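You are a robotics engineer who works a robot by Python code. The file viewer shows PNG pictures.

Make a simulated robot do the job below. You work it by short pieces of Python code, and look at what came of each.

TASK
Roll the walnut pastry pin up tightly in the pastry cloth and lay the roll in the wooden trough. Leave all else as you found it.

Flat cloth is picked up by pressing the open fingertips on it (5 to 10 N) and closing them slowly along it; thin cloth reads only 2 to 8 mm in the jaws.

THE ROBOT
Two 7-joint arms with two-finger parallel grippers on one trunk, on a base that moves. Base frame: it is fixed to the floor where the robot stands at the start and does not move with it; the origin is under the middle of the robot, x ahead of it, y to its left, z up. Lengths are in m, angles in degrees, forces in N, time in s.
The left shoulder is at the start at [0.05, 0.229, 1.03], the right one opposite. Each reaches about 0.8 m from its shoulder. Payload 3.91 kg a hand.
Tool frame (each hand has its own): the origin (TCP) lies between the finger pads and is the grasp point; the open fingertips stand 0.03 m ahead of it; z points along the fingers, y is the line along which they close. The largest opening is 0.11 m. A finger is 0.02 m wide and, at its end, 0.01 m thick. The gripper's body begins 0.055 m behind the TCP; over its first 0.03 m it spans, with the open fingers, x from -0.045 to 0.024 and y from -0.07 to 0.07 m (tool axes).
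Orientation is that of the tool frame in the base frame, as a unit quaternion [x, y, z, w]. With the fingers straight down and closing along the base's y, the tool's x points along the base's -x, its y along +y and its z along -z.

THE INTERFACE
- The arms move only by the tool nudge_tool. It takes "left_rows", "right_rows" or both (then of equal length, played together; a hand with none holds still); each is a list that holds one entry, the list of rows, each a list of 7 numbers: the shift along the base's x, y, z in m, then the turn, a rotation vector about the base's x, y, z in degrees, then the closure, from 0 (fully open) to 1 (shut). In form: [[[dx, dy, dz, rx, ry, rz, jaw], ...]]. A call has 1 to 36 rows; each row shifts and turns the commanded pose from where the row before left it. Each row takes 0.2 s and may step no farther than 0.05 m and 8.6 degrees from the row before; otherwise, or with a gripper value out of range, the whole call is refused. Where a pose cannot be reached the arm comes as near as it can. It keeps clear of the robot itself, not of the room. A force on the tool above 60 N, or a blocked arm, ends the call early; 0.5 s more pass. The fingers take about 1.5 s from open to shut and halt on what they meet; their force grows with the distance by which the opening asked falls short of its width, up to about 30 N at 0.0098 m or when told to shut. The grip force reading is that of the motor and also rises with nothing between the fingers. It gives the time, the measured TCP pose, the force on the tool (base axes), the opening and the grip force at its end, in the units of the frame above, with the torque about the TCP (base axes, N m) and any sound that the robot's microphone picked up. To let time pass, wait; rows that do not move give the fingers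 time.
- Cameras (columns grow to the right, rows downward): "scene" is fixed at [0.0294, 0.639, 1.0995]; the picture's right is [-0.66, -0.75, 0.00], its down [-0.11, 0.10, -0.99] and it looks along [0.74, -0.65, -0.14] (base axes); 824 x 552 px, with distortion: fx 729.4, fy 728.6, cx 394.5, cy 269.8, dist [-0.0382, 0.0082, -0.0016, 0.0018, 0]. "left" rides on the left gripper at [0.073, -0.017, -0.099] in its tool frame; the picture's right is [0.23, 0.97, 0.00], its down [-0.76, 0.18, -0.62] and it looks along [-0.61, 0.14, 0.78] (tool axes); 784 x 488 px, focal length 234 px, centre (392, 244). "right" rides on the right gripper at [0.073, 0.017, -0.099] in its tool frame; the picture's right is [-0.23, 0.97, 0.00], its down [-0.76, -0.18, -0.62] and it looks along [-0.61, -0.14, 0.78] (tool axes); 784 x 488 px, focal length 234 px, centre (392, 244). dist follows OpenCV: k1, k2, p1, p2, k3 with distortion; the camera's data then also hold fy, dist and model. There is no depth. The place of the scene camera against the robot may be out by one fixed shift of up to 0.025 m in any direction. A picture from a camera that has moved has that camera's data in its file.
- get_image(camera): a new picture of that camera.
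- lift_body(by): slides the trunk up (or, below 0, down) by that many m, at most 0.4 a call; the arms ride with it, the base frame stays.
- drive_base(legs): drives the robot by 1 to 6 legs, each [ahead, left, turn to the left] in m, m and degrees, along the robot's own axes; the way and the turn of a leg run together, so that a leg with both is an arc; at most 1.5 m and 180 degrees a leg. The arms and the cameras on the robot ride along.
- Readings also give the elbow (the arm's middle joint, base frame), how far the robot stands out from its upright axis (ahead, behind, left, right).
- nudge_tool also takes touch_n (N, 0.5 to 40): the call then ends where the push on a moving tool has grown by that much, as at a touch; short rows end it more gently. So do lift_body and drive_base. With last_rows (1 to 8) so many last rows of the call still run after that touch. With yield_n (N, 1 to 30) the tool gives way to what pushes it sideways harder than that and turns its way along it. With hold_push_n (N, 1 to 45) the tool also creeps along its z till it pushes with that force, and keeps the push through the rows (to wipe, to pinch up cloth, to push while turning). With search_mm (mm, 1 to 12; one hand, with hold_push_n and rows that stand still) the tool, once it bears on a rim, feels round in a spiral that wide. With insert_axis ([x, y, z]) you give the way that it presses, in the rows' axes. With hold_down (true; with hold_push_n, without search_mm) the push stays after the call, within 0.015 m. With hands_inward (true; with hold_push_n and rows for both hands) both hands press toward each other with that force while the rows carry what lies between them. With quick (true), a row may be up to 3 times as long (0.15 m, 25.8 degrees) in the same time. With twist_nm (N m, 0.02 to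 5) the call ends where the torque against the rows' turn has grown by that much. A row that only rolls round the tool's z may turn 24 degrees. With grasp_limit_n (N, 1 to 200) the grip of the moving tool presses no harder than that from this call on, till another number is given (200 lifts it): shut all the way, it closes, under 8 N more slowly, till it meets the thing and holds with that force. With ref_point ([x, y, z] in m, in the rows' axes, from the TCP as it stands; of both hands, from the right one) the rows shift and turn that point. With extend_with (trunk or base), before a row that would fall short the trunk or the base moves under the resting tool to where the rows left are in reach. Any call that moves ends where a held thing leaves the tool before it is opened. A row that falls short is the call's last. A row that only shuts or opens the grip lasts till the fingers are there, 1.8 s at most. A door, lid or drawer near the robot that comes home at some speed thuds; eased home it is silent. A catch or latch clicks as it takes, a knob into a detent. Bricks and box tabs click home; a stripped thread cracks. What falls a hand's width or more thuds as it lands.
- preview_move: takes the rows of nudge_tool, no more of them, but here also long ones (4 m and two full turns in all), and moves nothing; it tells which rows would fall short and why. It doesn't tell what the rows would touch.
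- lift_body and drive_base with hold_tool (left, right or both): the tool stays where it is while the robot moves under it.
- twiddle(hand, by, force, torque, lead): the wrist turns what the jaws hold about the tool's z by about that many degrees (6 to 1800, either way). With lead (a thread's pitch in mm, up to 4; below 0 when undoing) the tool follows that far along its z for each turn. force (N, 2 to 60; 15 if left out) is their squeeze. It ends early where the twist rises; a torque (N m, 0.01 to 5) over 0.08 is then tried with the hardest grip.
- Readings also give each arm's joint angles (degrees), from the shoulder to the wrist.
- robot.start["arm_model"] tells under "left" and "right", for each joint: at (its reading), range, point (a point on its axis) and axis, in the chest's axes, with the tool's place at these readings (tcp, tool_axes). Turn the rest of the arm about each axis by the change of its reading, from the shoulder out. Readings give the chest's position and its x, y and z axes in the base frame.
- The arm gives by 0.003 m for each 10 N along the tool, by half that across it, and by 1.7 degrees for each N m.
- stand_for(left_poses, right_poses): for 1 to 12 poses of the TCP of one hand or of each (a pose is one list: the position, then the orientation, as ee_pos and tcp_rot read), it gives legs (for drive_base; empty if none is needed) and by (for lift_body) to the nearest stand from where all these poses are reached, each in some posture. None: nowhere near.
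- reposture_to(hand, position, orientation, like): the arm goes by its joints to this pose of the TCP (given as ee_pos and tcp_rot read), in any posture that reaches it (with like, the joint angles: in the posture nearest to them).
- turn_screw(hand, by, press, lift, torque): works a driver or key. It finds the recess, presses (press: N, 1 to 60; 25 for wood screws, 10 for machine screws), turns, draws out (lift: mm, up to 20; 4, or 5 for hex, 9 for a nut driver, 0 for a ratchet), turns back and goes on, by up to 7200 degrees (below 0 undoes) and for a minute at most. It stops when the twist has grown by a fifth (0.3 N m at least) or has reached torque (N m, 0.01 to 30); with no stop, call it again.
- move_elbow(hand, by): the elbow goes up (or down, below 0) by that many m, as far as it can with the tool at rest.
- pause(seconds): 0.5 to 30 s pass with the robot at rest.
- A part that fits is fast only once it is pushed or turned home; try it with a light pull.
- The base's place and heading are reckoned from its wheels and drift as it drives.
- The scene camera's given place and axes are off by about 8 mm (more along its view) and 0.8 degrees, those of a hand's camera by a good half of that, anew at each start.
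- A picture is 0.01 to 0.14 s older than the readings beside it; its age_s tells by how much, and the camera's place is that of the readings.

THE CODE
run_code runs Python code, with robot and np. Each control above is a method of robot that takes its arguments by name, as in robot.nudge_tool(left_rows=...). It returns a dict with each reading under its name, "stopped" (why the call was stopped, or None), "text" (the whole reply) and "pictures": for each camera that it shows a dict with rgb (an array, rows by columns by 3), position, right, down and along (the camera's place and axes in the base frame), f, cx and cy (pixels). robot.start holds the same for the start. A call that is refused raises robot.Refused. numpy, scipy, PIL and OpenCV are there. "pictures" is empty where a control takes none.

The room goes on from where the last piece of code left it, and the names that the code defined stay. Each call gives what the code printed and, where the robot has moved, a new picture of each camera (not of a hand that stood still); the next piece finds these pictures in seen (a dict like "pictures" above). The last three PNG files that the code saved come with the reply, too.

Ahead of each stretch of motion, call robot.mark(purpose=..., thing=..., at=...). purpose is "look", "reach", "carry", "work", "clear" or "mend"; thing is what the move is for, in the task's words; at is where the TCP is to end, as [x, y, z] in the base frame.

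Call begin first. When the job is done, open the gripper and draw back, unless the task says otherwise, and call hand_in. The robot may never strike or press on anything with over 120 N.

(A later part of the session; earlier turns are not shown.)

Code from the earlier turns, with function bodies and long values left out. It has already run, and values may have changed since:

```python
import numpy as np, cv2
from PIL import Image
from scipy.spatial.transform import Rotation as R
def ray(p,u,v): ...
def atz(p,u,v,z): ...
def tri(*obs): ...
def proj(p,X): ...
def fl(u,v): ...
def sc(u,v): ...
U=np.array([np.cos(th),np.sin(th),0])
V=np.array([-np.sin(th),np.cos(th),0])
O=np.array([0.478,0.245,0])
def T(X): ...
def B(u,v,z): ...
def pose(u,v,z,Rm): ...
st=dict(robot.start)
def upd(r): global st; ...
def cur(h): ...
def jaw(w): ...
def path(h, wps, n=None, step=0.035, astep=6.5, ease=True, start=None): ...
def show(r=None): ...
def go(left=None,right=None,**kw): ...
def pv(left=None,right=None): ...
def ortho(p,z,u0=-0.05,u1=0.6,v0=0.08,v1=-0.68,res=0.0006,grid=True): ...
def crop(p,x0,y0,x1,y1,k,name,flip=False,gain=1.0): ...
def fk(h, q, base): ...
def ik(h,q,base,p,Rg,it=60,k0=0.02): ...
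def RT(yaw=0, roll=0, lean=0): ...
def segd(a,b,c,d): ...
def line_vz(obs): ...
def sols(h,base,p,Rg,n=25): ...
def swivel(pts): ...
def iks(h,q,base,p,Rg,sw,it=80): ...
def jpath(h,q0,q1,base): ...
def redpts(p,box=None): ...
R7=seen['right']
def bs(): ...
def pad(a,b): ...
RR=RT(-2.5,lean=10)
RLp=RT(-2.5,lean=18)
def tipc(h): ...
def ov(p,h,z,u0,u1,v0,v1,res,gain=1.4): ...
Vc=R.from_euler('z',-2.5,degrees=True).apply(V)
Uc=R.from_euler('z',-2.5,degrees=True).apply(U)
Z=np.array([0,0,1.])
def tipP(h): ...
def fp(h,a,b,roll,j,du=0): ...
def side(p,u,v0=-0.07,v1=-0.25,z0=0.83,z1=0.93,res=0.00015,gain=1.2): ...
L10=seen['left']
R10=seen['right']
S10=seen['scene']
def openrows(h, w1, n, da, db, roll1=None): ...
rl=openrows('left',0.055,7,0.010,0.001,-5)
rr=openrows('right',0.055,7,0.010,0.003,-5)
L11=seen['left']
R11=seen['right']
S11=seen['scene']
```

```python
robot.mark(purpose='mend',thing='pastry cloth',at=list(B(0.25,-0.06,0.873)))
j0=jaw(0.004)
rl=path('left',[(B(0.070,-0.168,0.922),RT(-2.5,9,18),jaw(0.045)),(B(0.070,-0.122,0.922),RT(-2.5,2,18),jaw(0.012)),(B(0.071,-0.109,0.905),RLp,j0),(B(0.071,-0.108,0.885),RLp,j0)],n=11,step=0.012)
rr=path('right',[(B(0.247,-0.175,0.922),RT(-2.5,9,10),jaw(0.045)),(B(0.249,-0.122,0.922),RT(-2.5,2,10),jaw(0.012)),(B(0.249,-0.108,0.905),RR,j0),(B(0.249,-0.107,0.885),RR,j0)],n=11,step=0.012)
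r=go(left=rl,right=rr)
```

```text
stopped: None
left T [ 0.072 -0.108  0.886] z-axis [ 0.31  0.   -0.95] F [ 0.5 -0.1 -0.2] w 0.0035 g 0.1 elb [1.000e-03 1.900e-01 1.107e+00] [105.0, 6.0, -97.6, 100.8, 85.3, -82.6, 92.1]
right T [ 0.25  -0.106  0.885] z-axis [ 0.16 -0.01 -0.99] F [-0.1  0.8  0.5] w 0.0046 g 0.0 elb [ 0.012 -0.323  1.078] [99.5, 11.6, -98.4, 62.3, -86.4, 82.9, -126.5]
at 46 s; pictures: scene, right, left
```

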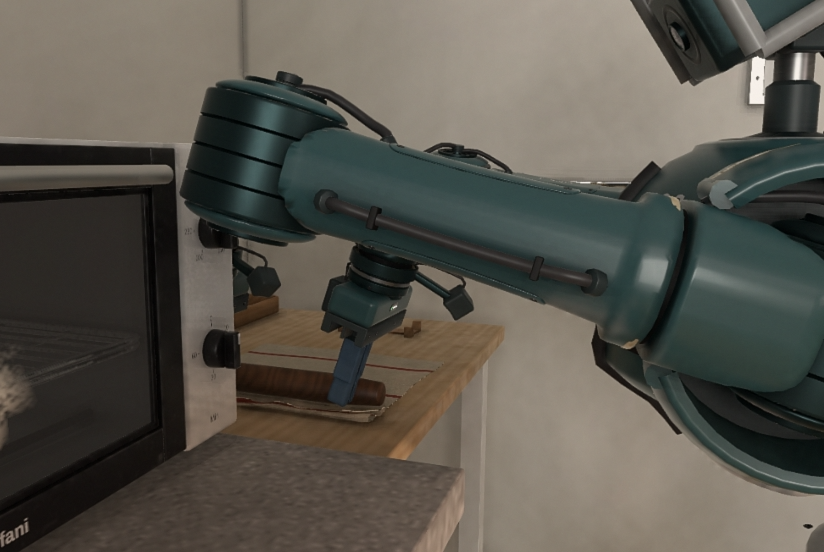

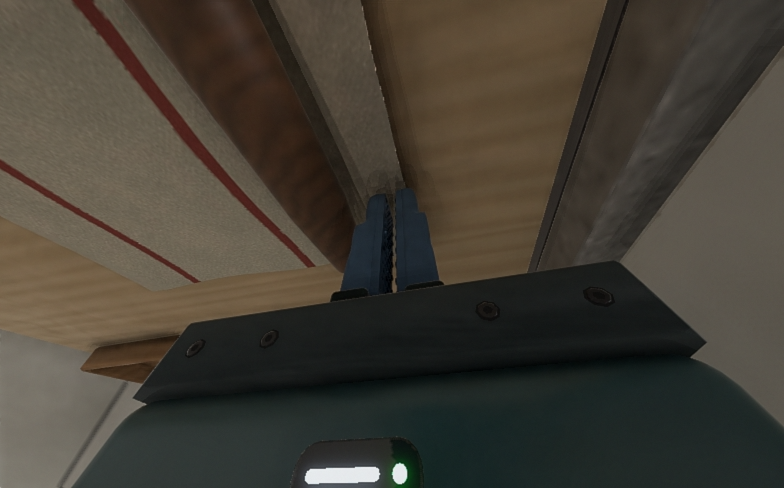

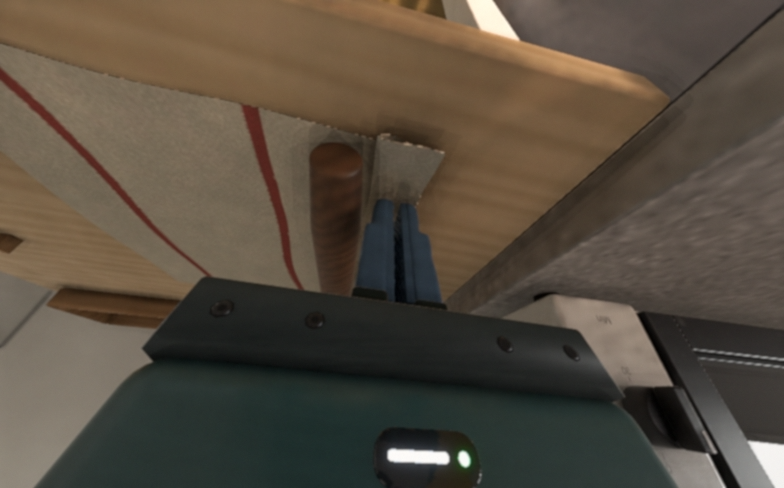

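```python
rows=[[0,0,0,0,0,0,j0]]*8+[[*map(float,d*Vc),0,0,0,j0] for d in [0.002,0.004]+[0.005]*7+[0.004,0.002]]
r=go(left=rows,right=rows,hold_push_n=2.5)
```

```text
stopped: None
left T [ 0.078 -0.061  0.872] z-axis [ 0.31 -0.   -0.95] F [-0.2 -0.6  2.4] w 0.0034 g 0.3 elb [1.000e-03 2.370e-01 1.095e+00] [103.7, 14.6, -99.1, 107.5, 82.6, -81.3, 90.5]
right T [ 0.255 -0.058  0.872] z-axis [ 0.17 -0.01 -0.99] F [ 0.  -1.1  3.8] w 0.0052 g 0.0 elb [ 0.019 -0.277  1.064] [97.5, 2.7, -98.4, 52.9, -86.8, 82.5, -126.8]
at 50 s; pictures: scene, right, left
```

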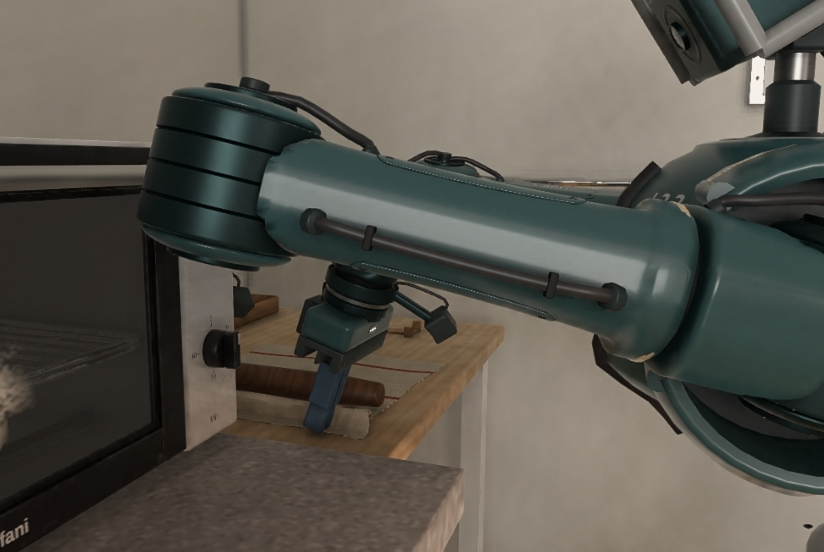

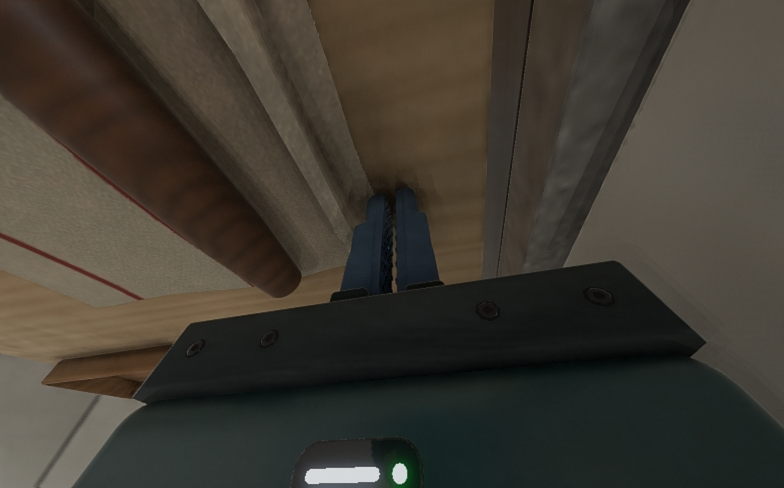

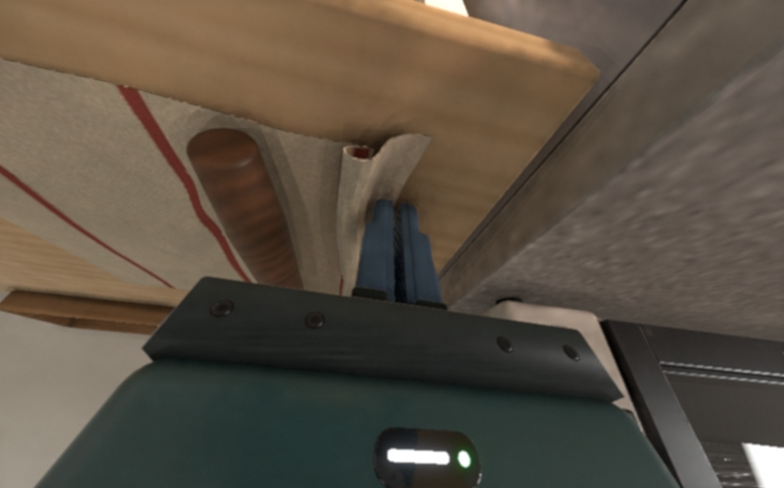

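```python
L12=seen['left'];R12=seen['right'];S12=seen['scene']
crop(L12,230,100,490,300,5,'l.png',flip=True)
crop(S12,230,345,430,455,7,'s.png',gain=1.5)
Image.fromarray(np.hstack([ov(R12,'right',0.843,0.13,0.33,-0.0,-0.2,0.00027),ov(L12,'left',0.843,0.0,0.2,-0.0,-0.2,0.00027,1.1)])).save('o.png')
```

```text
at 50 s; pictures: l.png, s.png, o.png
```

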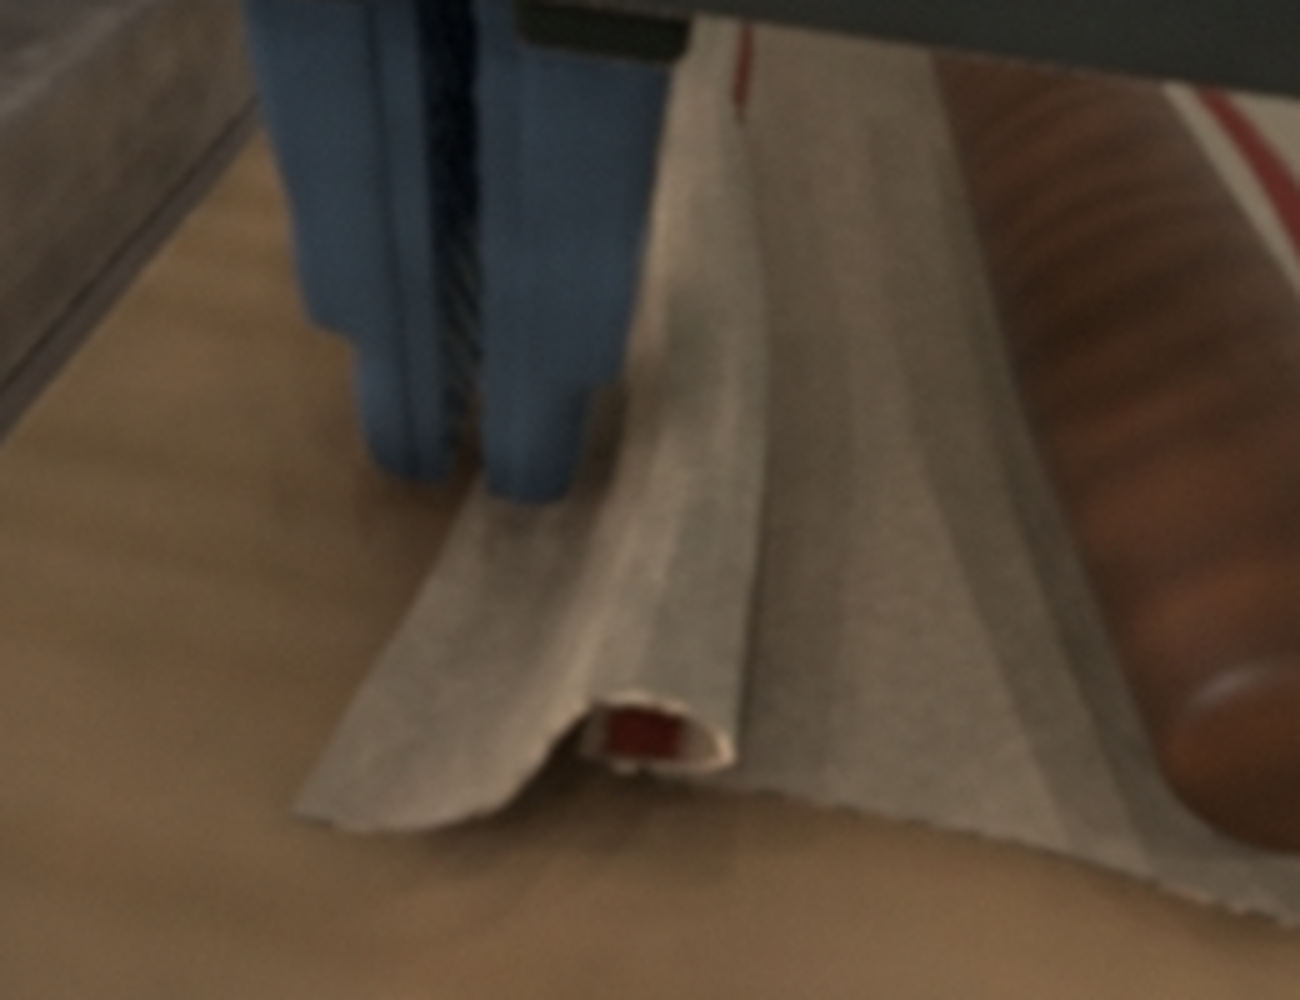

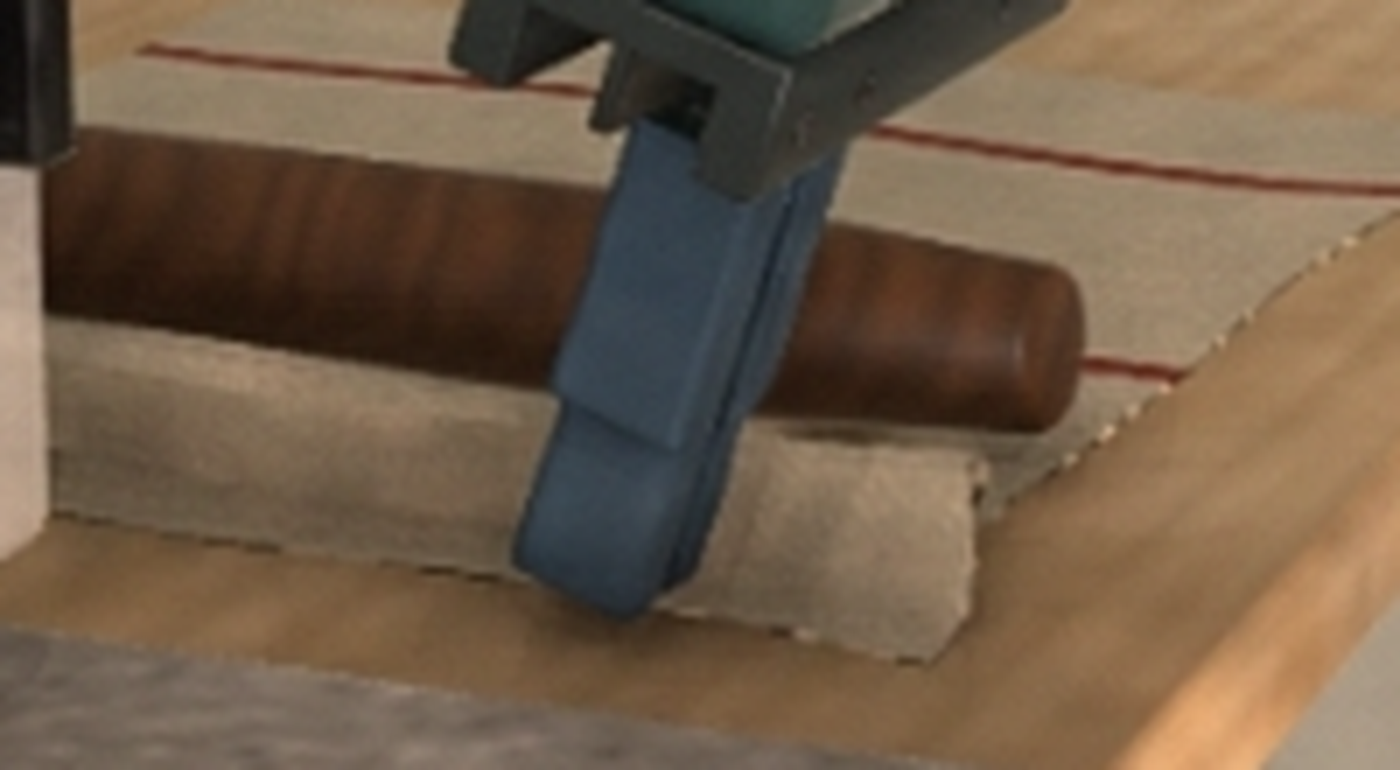

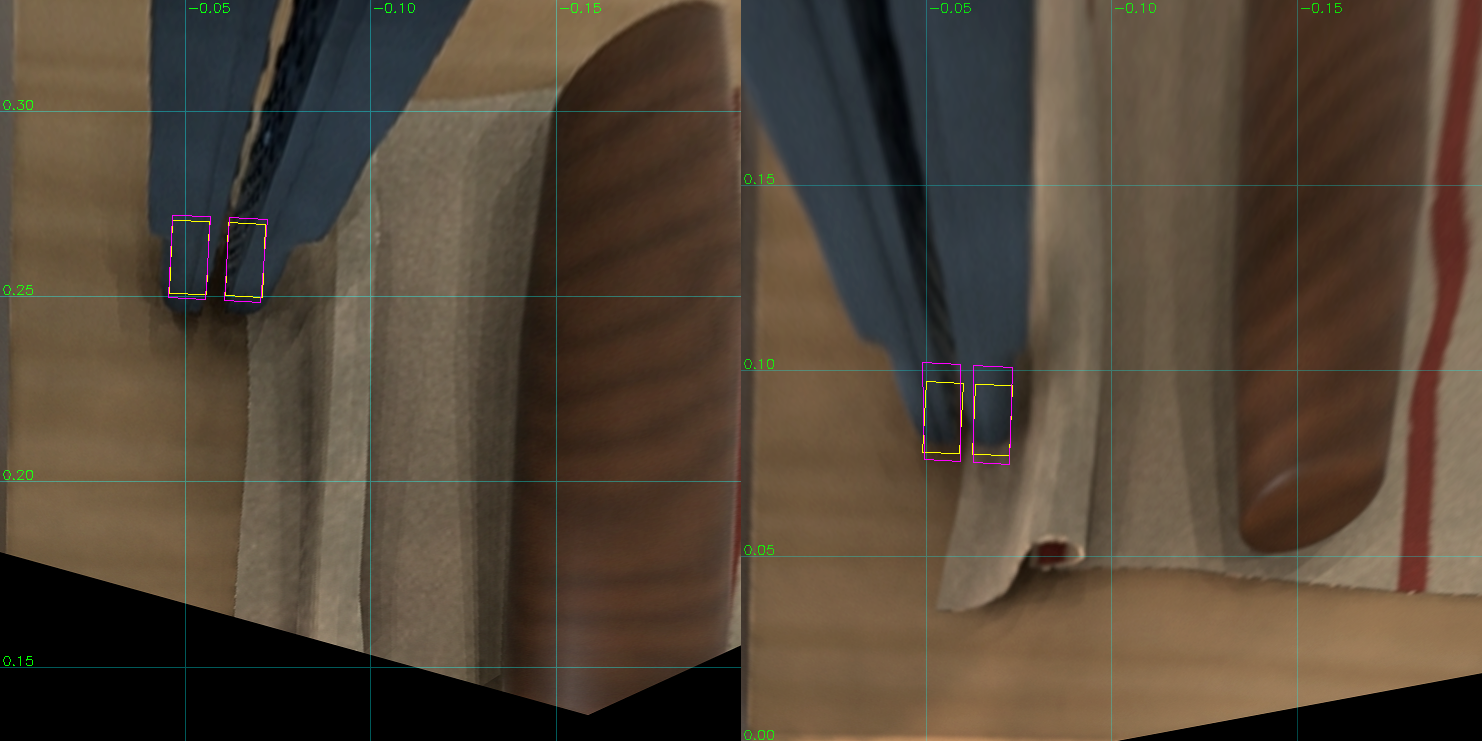

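```python
def at_pt(X,q,loc,j): return (np.array(X)-q.apply(loc),q,j)
qL=RT(-2.5,12,18);qR=RT(-2.5,12,10)
cl=[0.008,-0.011,0.03]
rl=path('left',[(cur('left')[0]+[0,0,0.007],RT(-2.5,2,18),j0),at_pt(B(0.078,-0.072,0.850),qL,cl,j0),at_pt(B(0.078,-0.072,0.844),qL,cl,j0)],n=5,step=0.008)
rr=path('right',[(cur('right')[0]+[0,0,0.007],RT(-2.5,2,10),j0),at_pt(B(0.250,-0.079,0.850),qR,cl,j0),at_pt(B(0.250,-0.079,0.844),qR,cl,j0)],n=5,step=0.008)
r=go(left=rl,right=rr)
rows=[[0,0,0,0,0,0,j0]]*6+[[*map(float,d*Vc),0,0,0,j0] for d in [0.002,0.004]+[0.004]*5+[0.002]]
r=go(left=rows,right=rows,hold_push_n=3.5)
```

```text
stopped: None
left T [ 0.077 -0.067  0.876] z-axis [ 0.3   0.2  -0.93] F [-0.1  0.9  0.1] w 0.003 g 0.0 elb [0.002 0.19  1.107] [105.9, 5.8, -101.0, 99.9, 86.8, -90.7, 88.0]
right T [ 0.254 -0.076  0.874] z-axis [ 0.17  0.2  -0.96] F [-0.3 -1.  -0.9] w 0.0047 g 0.2 elb [ 0.014 -0.335  1.052] [95.3, 13.5, -93.6, 63.5, -84.6, 74.6, -125.8]
stopped: None
left T [ 0.079 -0.04   0.874] z-axis [ 0.31  0.2  -0.93] F [ 0.2 -0.4  3. ] w 0.003 g 0.0 elb [0.004 0.216 1.107] [105.8, 10.9, -101.6, 104.1, 85.5, -90.2, 87.3]
right T [ 0.253 -0.047  0.875] z-axis [ 0.17  0.2  -0.96] F [ 1.1 -0.5  2.6] w 0.0046 g 0.1 elb [ 0.02  -0.308  1.054] [95.0, 8.4, -93.5, 58.9, -84.7, 74.7, -125.4]
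at 55 s; pictures: scene, right, left
```

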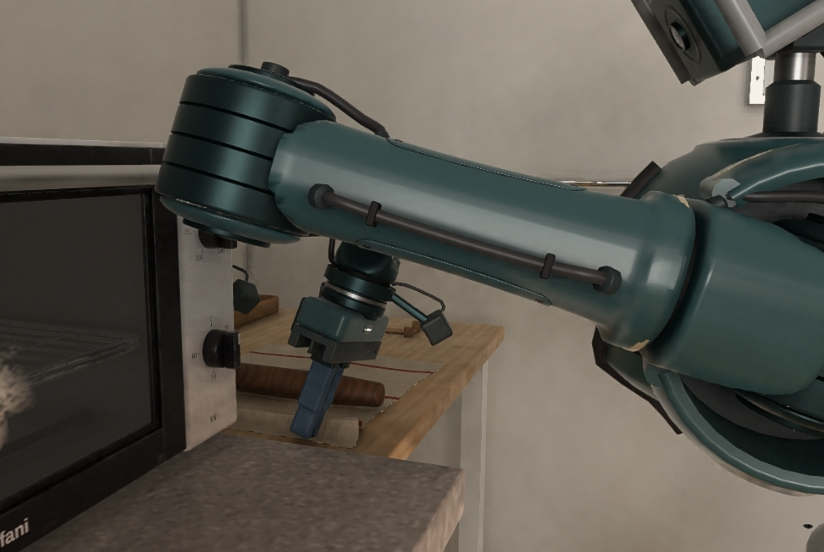

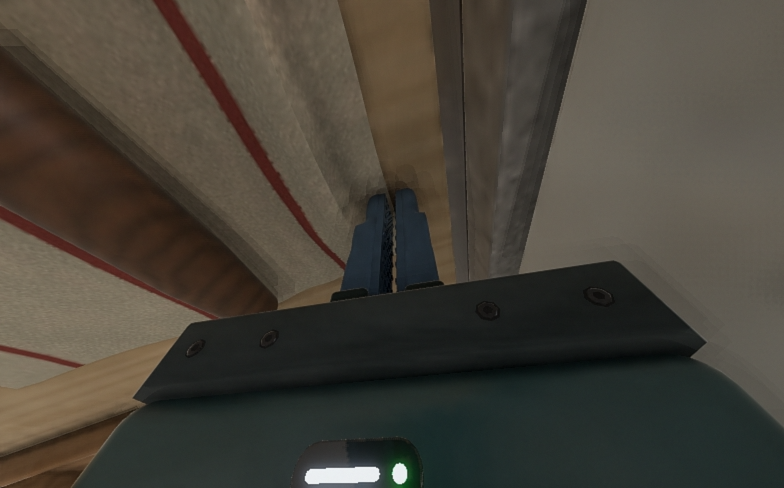

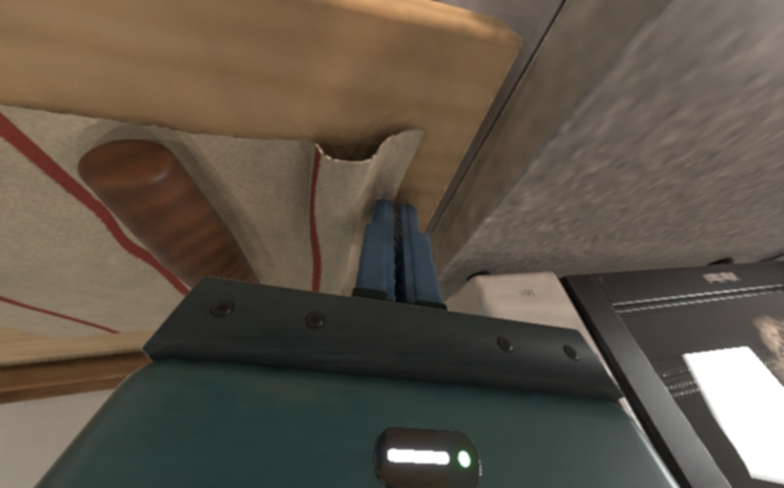

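```python
L13=seen['left'];R13=seen['right'];S13=seen['scene']
crop(S13,230,345,430,455,7,'s.png',gain=1.5)
Image.fromarray(np.hstack([ov(R13,'right',0.843,0.13,0.33,-0.0,-0.2,0.00027),ov(L13,'left',0.843,0.0,0.2,-0.0,-0.2,0.00027,1.1)])).save('o.png')
# oven's lower side edge from three right-camera views
print('oven edge v,z',line_vz([(R7,784,165),(R7,680,298),(R13,586,0),(R13,519,275),(R12,690,0),(R12,552,272),(R11,727,0)]))
```

```text
oven edge v,z [0.03779764 0.87220524]
at 55 s; pictures: s.png, o.png
```

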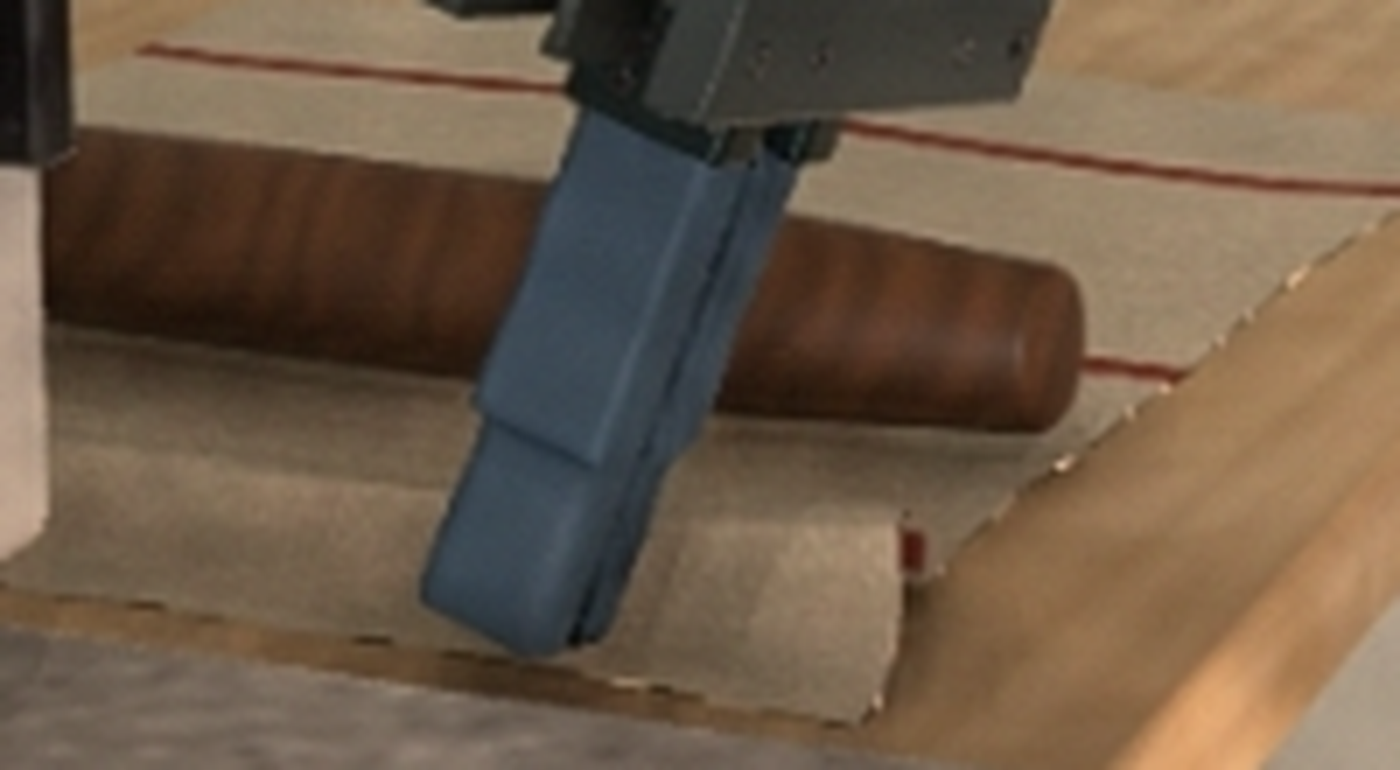

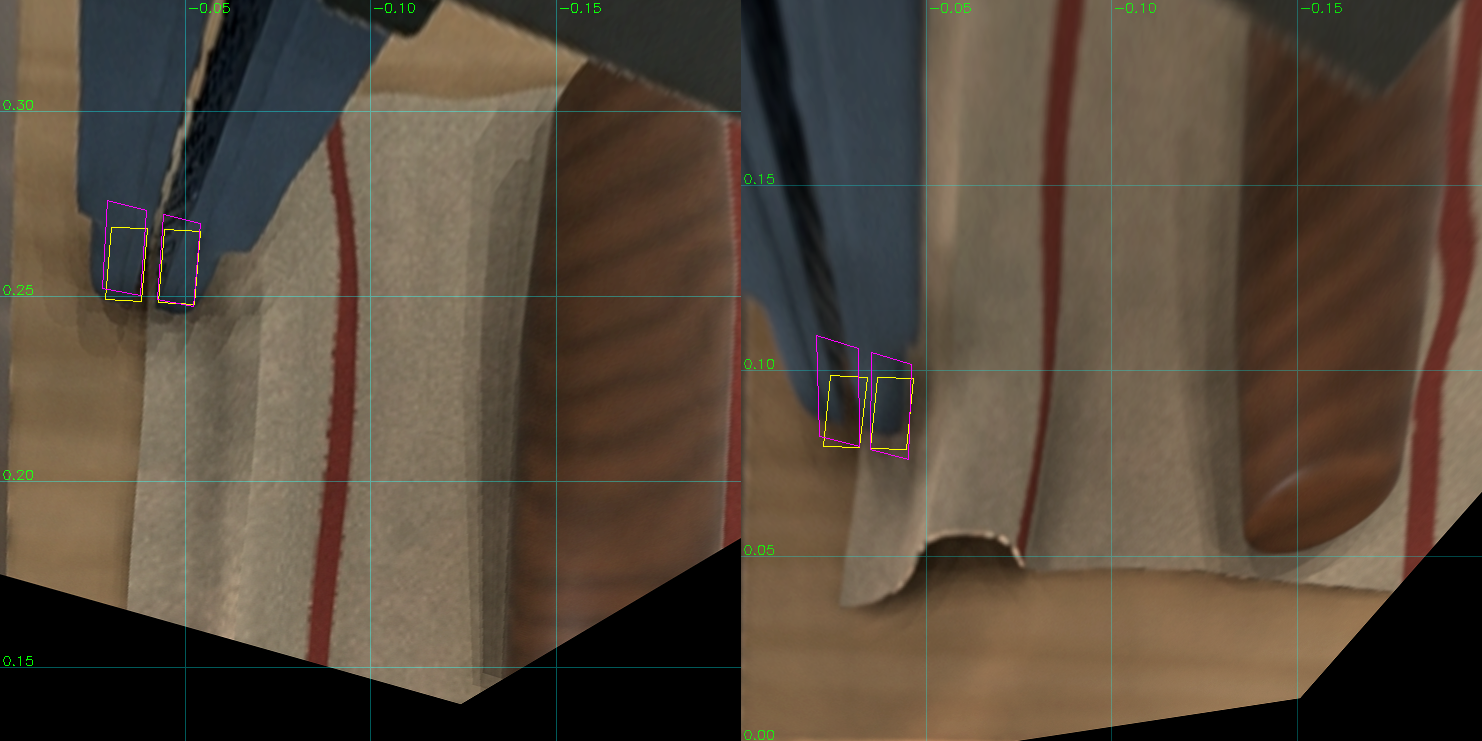

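```python
j=jaw(0.024)
robot.mark(purpose='work',thing='pastry cloth',at=list(B(0.25,-0.074,0.873)))
rl=path('left',[(cur('left')[0]+[0,0,0.010],RT(-2.5,10,18),jaw(0.008)),(B(0.073,-0.054,0.888),RLp,j),(B(0.073,-0.055,0.876),RLp,j)],n=6,step=0.008)
rr=path('right',[(cur('right')[0]+[0,0,0.010],RT(-2.5,10,10),jaw(0.008)),(B(0.250,-0.062,0.888),RR,j),(B(0.250,-0.062,0.876),RR,j)],n=6,step=0.008)
r=go(left=rl,right=rr)
rows=[[0,0,0,0,0,0,j]]*5
for i in range(1,7):
    rows.append([*map(float,-0.002*Vc),0,0,0,jaw(0.024-0.004*i)])
rows+=[[0,0,0,0,0,0,1.0]]*2
r=go(left=rows,right=rows,hold_push_n=7)
```

```text
stopped: None
left T [ 0.074 -0.052  0.876] z-axis [ 0.31  0.01 -0.95] F [ 0.1  0.4 -0.3] w 0.0237 g 0.0 elb [-0.003  0.245  1.095] [103.4, 16.0, -97.9, 109.1, 82.5, -82.9, 90.6]
right T [ 0.251 -0.061  0.874] z-axis [ 0.17  0.01 -0.98] F [ 0.5 -0.9  0. ] w 0.0236 g 0.1 elb [ 0.015 -0.287  1.066] [97.7, 4.7, -97.8, 56.4, -87.2, 81.8, -125.5]
stopped: None
left T [ 0.075 -0.064  0.872] z-axis [ 0.31  0.   -0.95] F [1.6 0.9 4.9] w 0.0001 g 23.6 elb [-0.002  0.231  1.092] [102.5, 13.7, -97.9, 107.2, 81.8, -82.8, 91.1]
right T [ 0.252 -0.074  0.871] z-axis [ 0.18  0.01 -0.98] F [-1.5  2.1  8.8] w 0.0026 g 4.6 elb [ 0.017 -0.3    1.066] [97.6, 7.1, -98.0, 58.9, -87.9, 81.0, -125.2]
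at 59 s; pictures: scene, right, left
```

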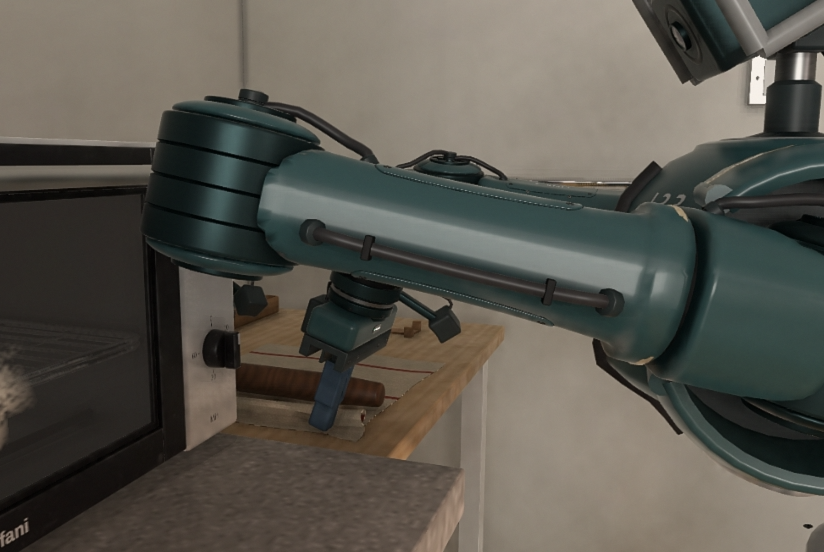

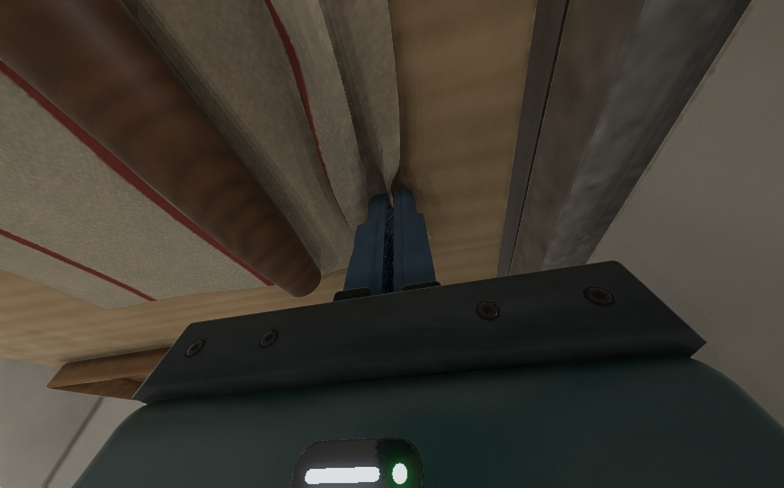

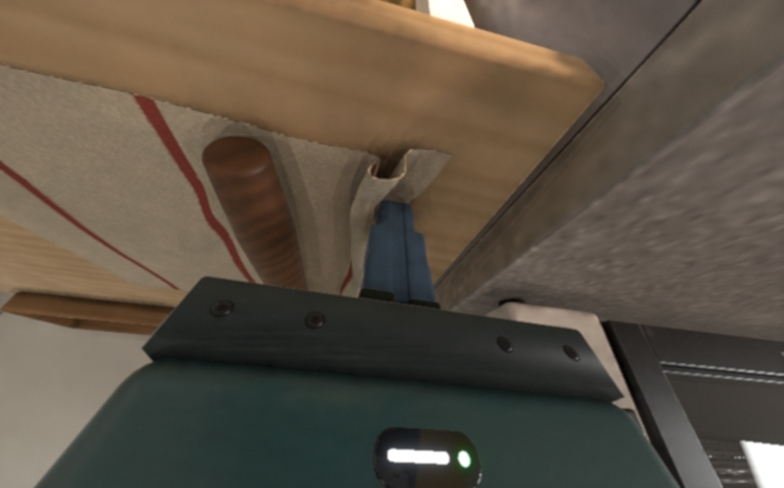

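```python
L14=seen['left'];R14=seen['right'];S14=seen['scene']
crop(L14,290,120,490,300,6,'l.png',flip=True)
crop(R14,270,60,470,260,5,'r.png',flip=True,gain=1.7)
Image.fromarray(np.hstack([ov(R14,'right',0.843,0.13,0.33,-0.0,-0.2,0.00027),ov(L14,'left',0.843,0.0,0.2,-0.0,-0.2,0.00027,1.1)])).save('o.png')
```

```text
at 59 s; pictures: l.png, r.png, o.png
```

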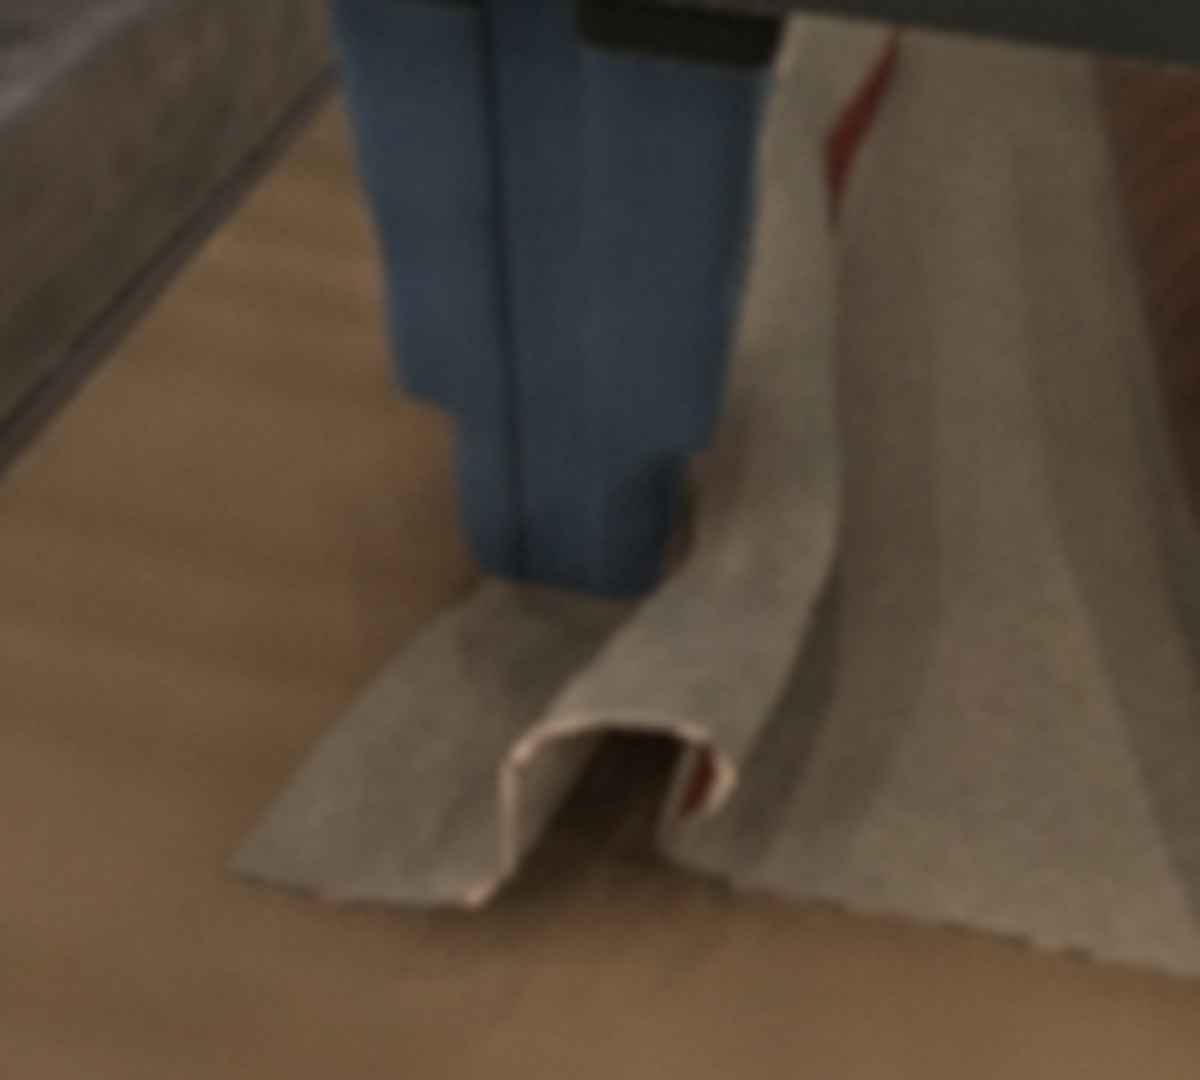

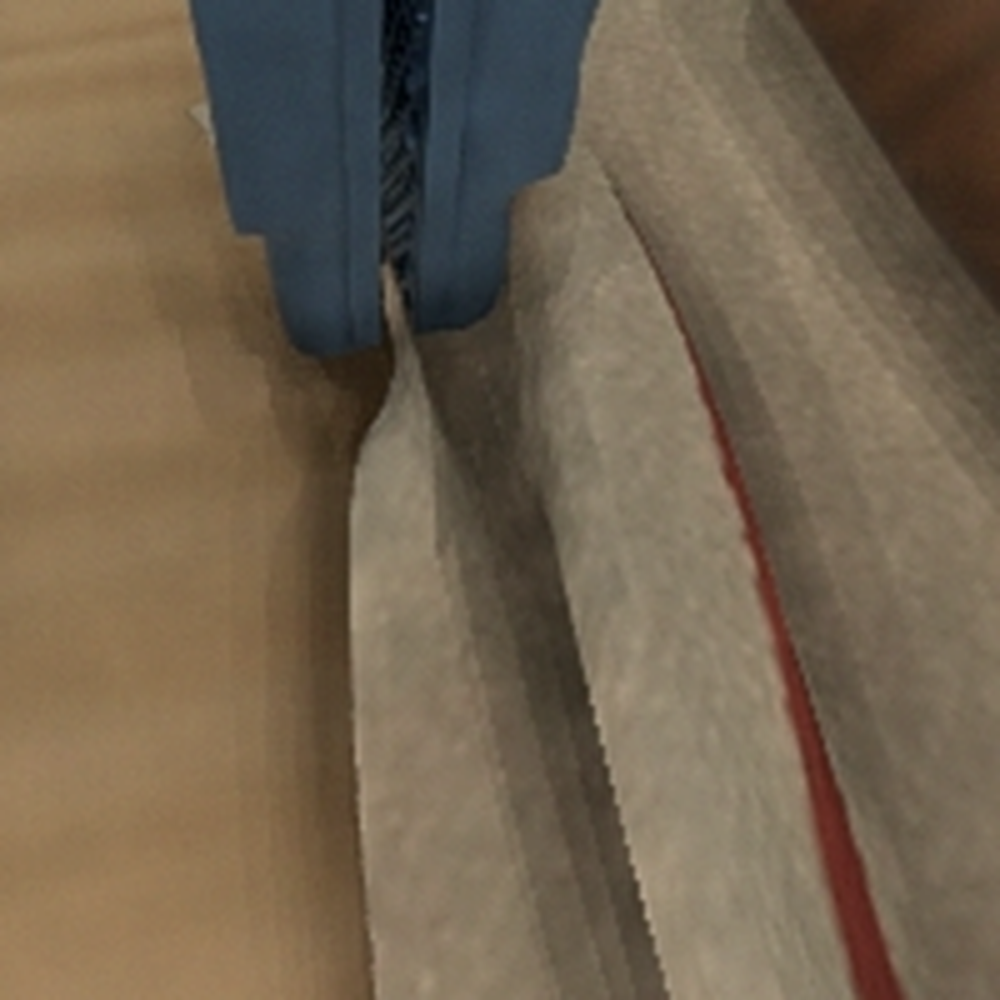

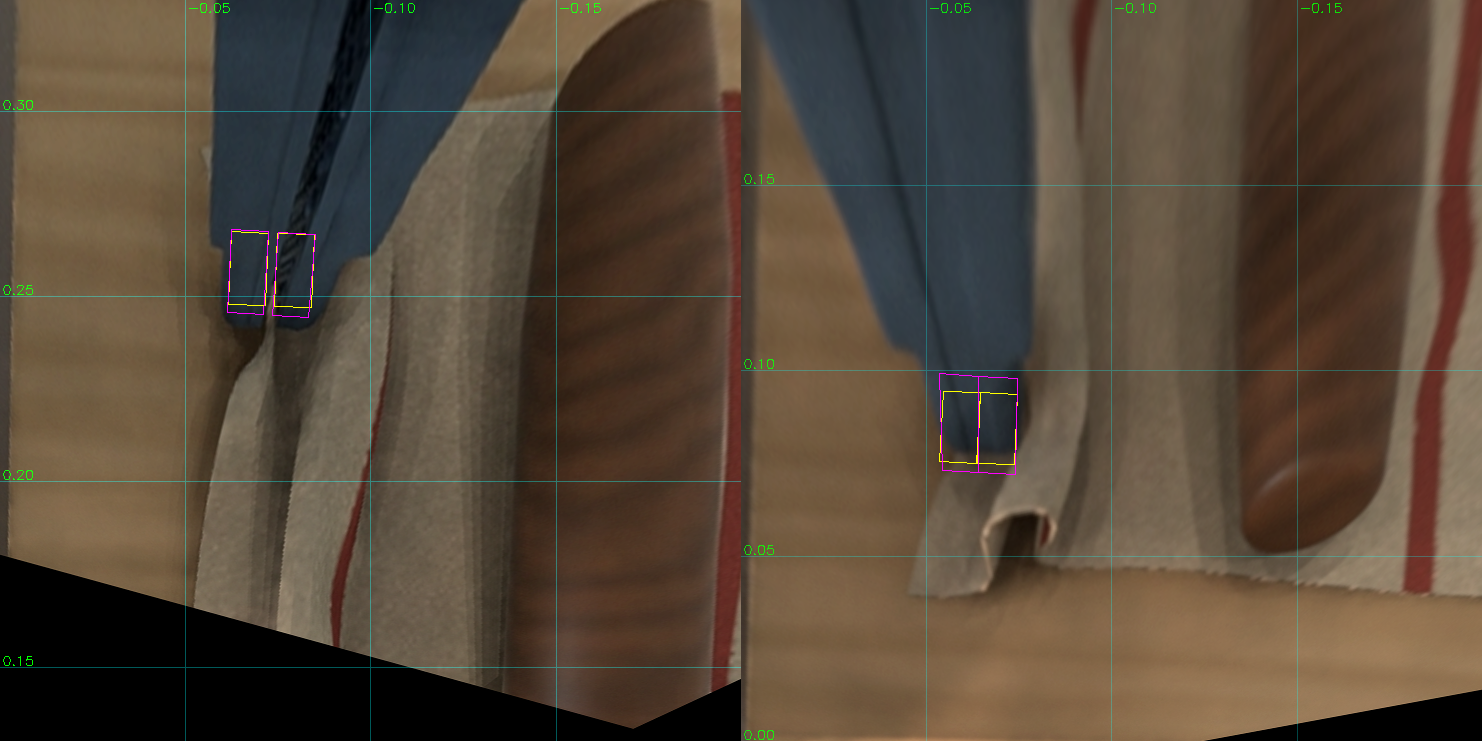

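```python
robot.mark(purpose='mend',thing='pastry cloth',at=list(B(0.075,-0.061,0.872)))
j=jaw(0.039);qL=RT(-2.5,-1.2,18)
rl=path('left',[(B(0.072,-0.064,0.889),RLp,jaw(0.004)),(B(0.072,-0.078,0.895),qL,j),(B(0.074,-0.080,0.876),qL,j)],n=7,step=0.009)
r=go(left=rl)
rows=[[0,0,0,0,0,0,j]]*4
for i in range(1,10):
    rows.append([*map(float,0.039/18*Vc),0,0,0,jaw(0.039-0.039/9*i)])
rows+=[[0,0,0,0,0,0,1.0]]*2
r=go(left=rows,hold_push_n=6)
```

```text
stopped: None
left T [ 0.073 -0.08   0.873] z-axis [ 0.31 -0.02 -0.95] F [-0.4  0.9  0.2] w 0.0394 g 0.1 elb [0.002 0.223 1.088] [101.7, 11.9, -96.7, 105.5, 81.9, -82.6, 91.9]
right T [ 0.252 -0.074  0.871] z-axis [ 0.18  0.01 -0.98] F [0.4 1.4 7.9] w 0.0026 g 4.2 elb [ 0.017 -0.3    1.066] [97.6, 7.1, -98.0, 58.8, -87.8, 81.1, -125.2]
stopped: None
left T [ 0.077 -0.063  0.872] z-axis [ 0.31 -0.03 -0.95] F [-0.5 -1.9  6.3] w 0.0069 g 15.8 elb [1.000e-03 2.420e-01 1.084e+00] [101.3, 15.4, -96.7, 107.7, 81.2, -82.1, 90.5]
right T [ 0.252 -0.074  0.871] z-axis [ 0.18  0.01 -0.98] F [-0.6  1.4  8.9] w 0.0026 g 4.4 elb [ 0.017 -0.3    1.066] [97.6, 7.1, -98.0, 58.8, -87.9, 81.1, -125.2]
at 64 s; pictures: scene, left
```

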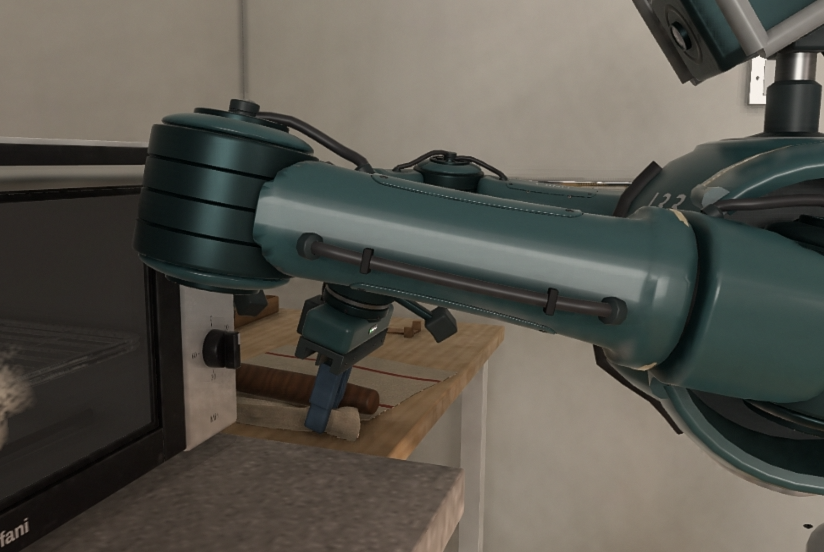

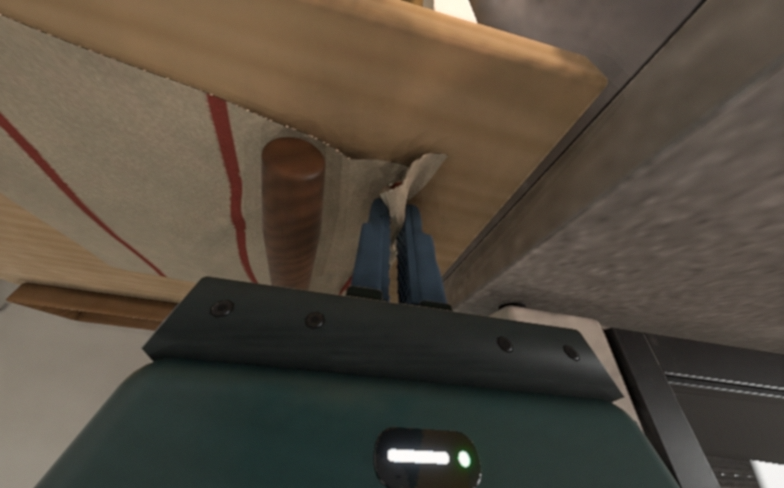

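```python
L15=seen['left'];S15=seen['scene']
R15=robot.get_image(camera='right')['pictures']['right']
crop(L15,270,120,470,300,6,'l.png',flip=True)
Image.fromarray(np.hstack([ov(R15,'right',0.843,-0.03,0.35,0.0,-0.4,0.0005),ov(L15,'left',0.843,-0.03,0.35,0.0,-0.4,0.0005,1.1)])).save('o.png')
Image.fromarray(np.clip(ortho(S15,0.8375,-0.03,0.35,0.0,-0.42,0.0005)*1.5,0,255).astype(np.uint8)).save('s.png')
```

```text
at 64 s; pictures: l.png, o.png, s.png
```

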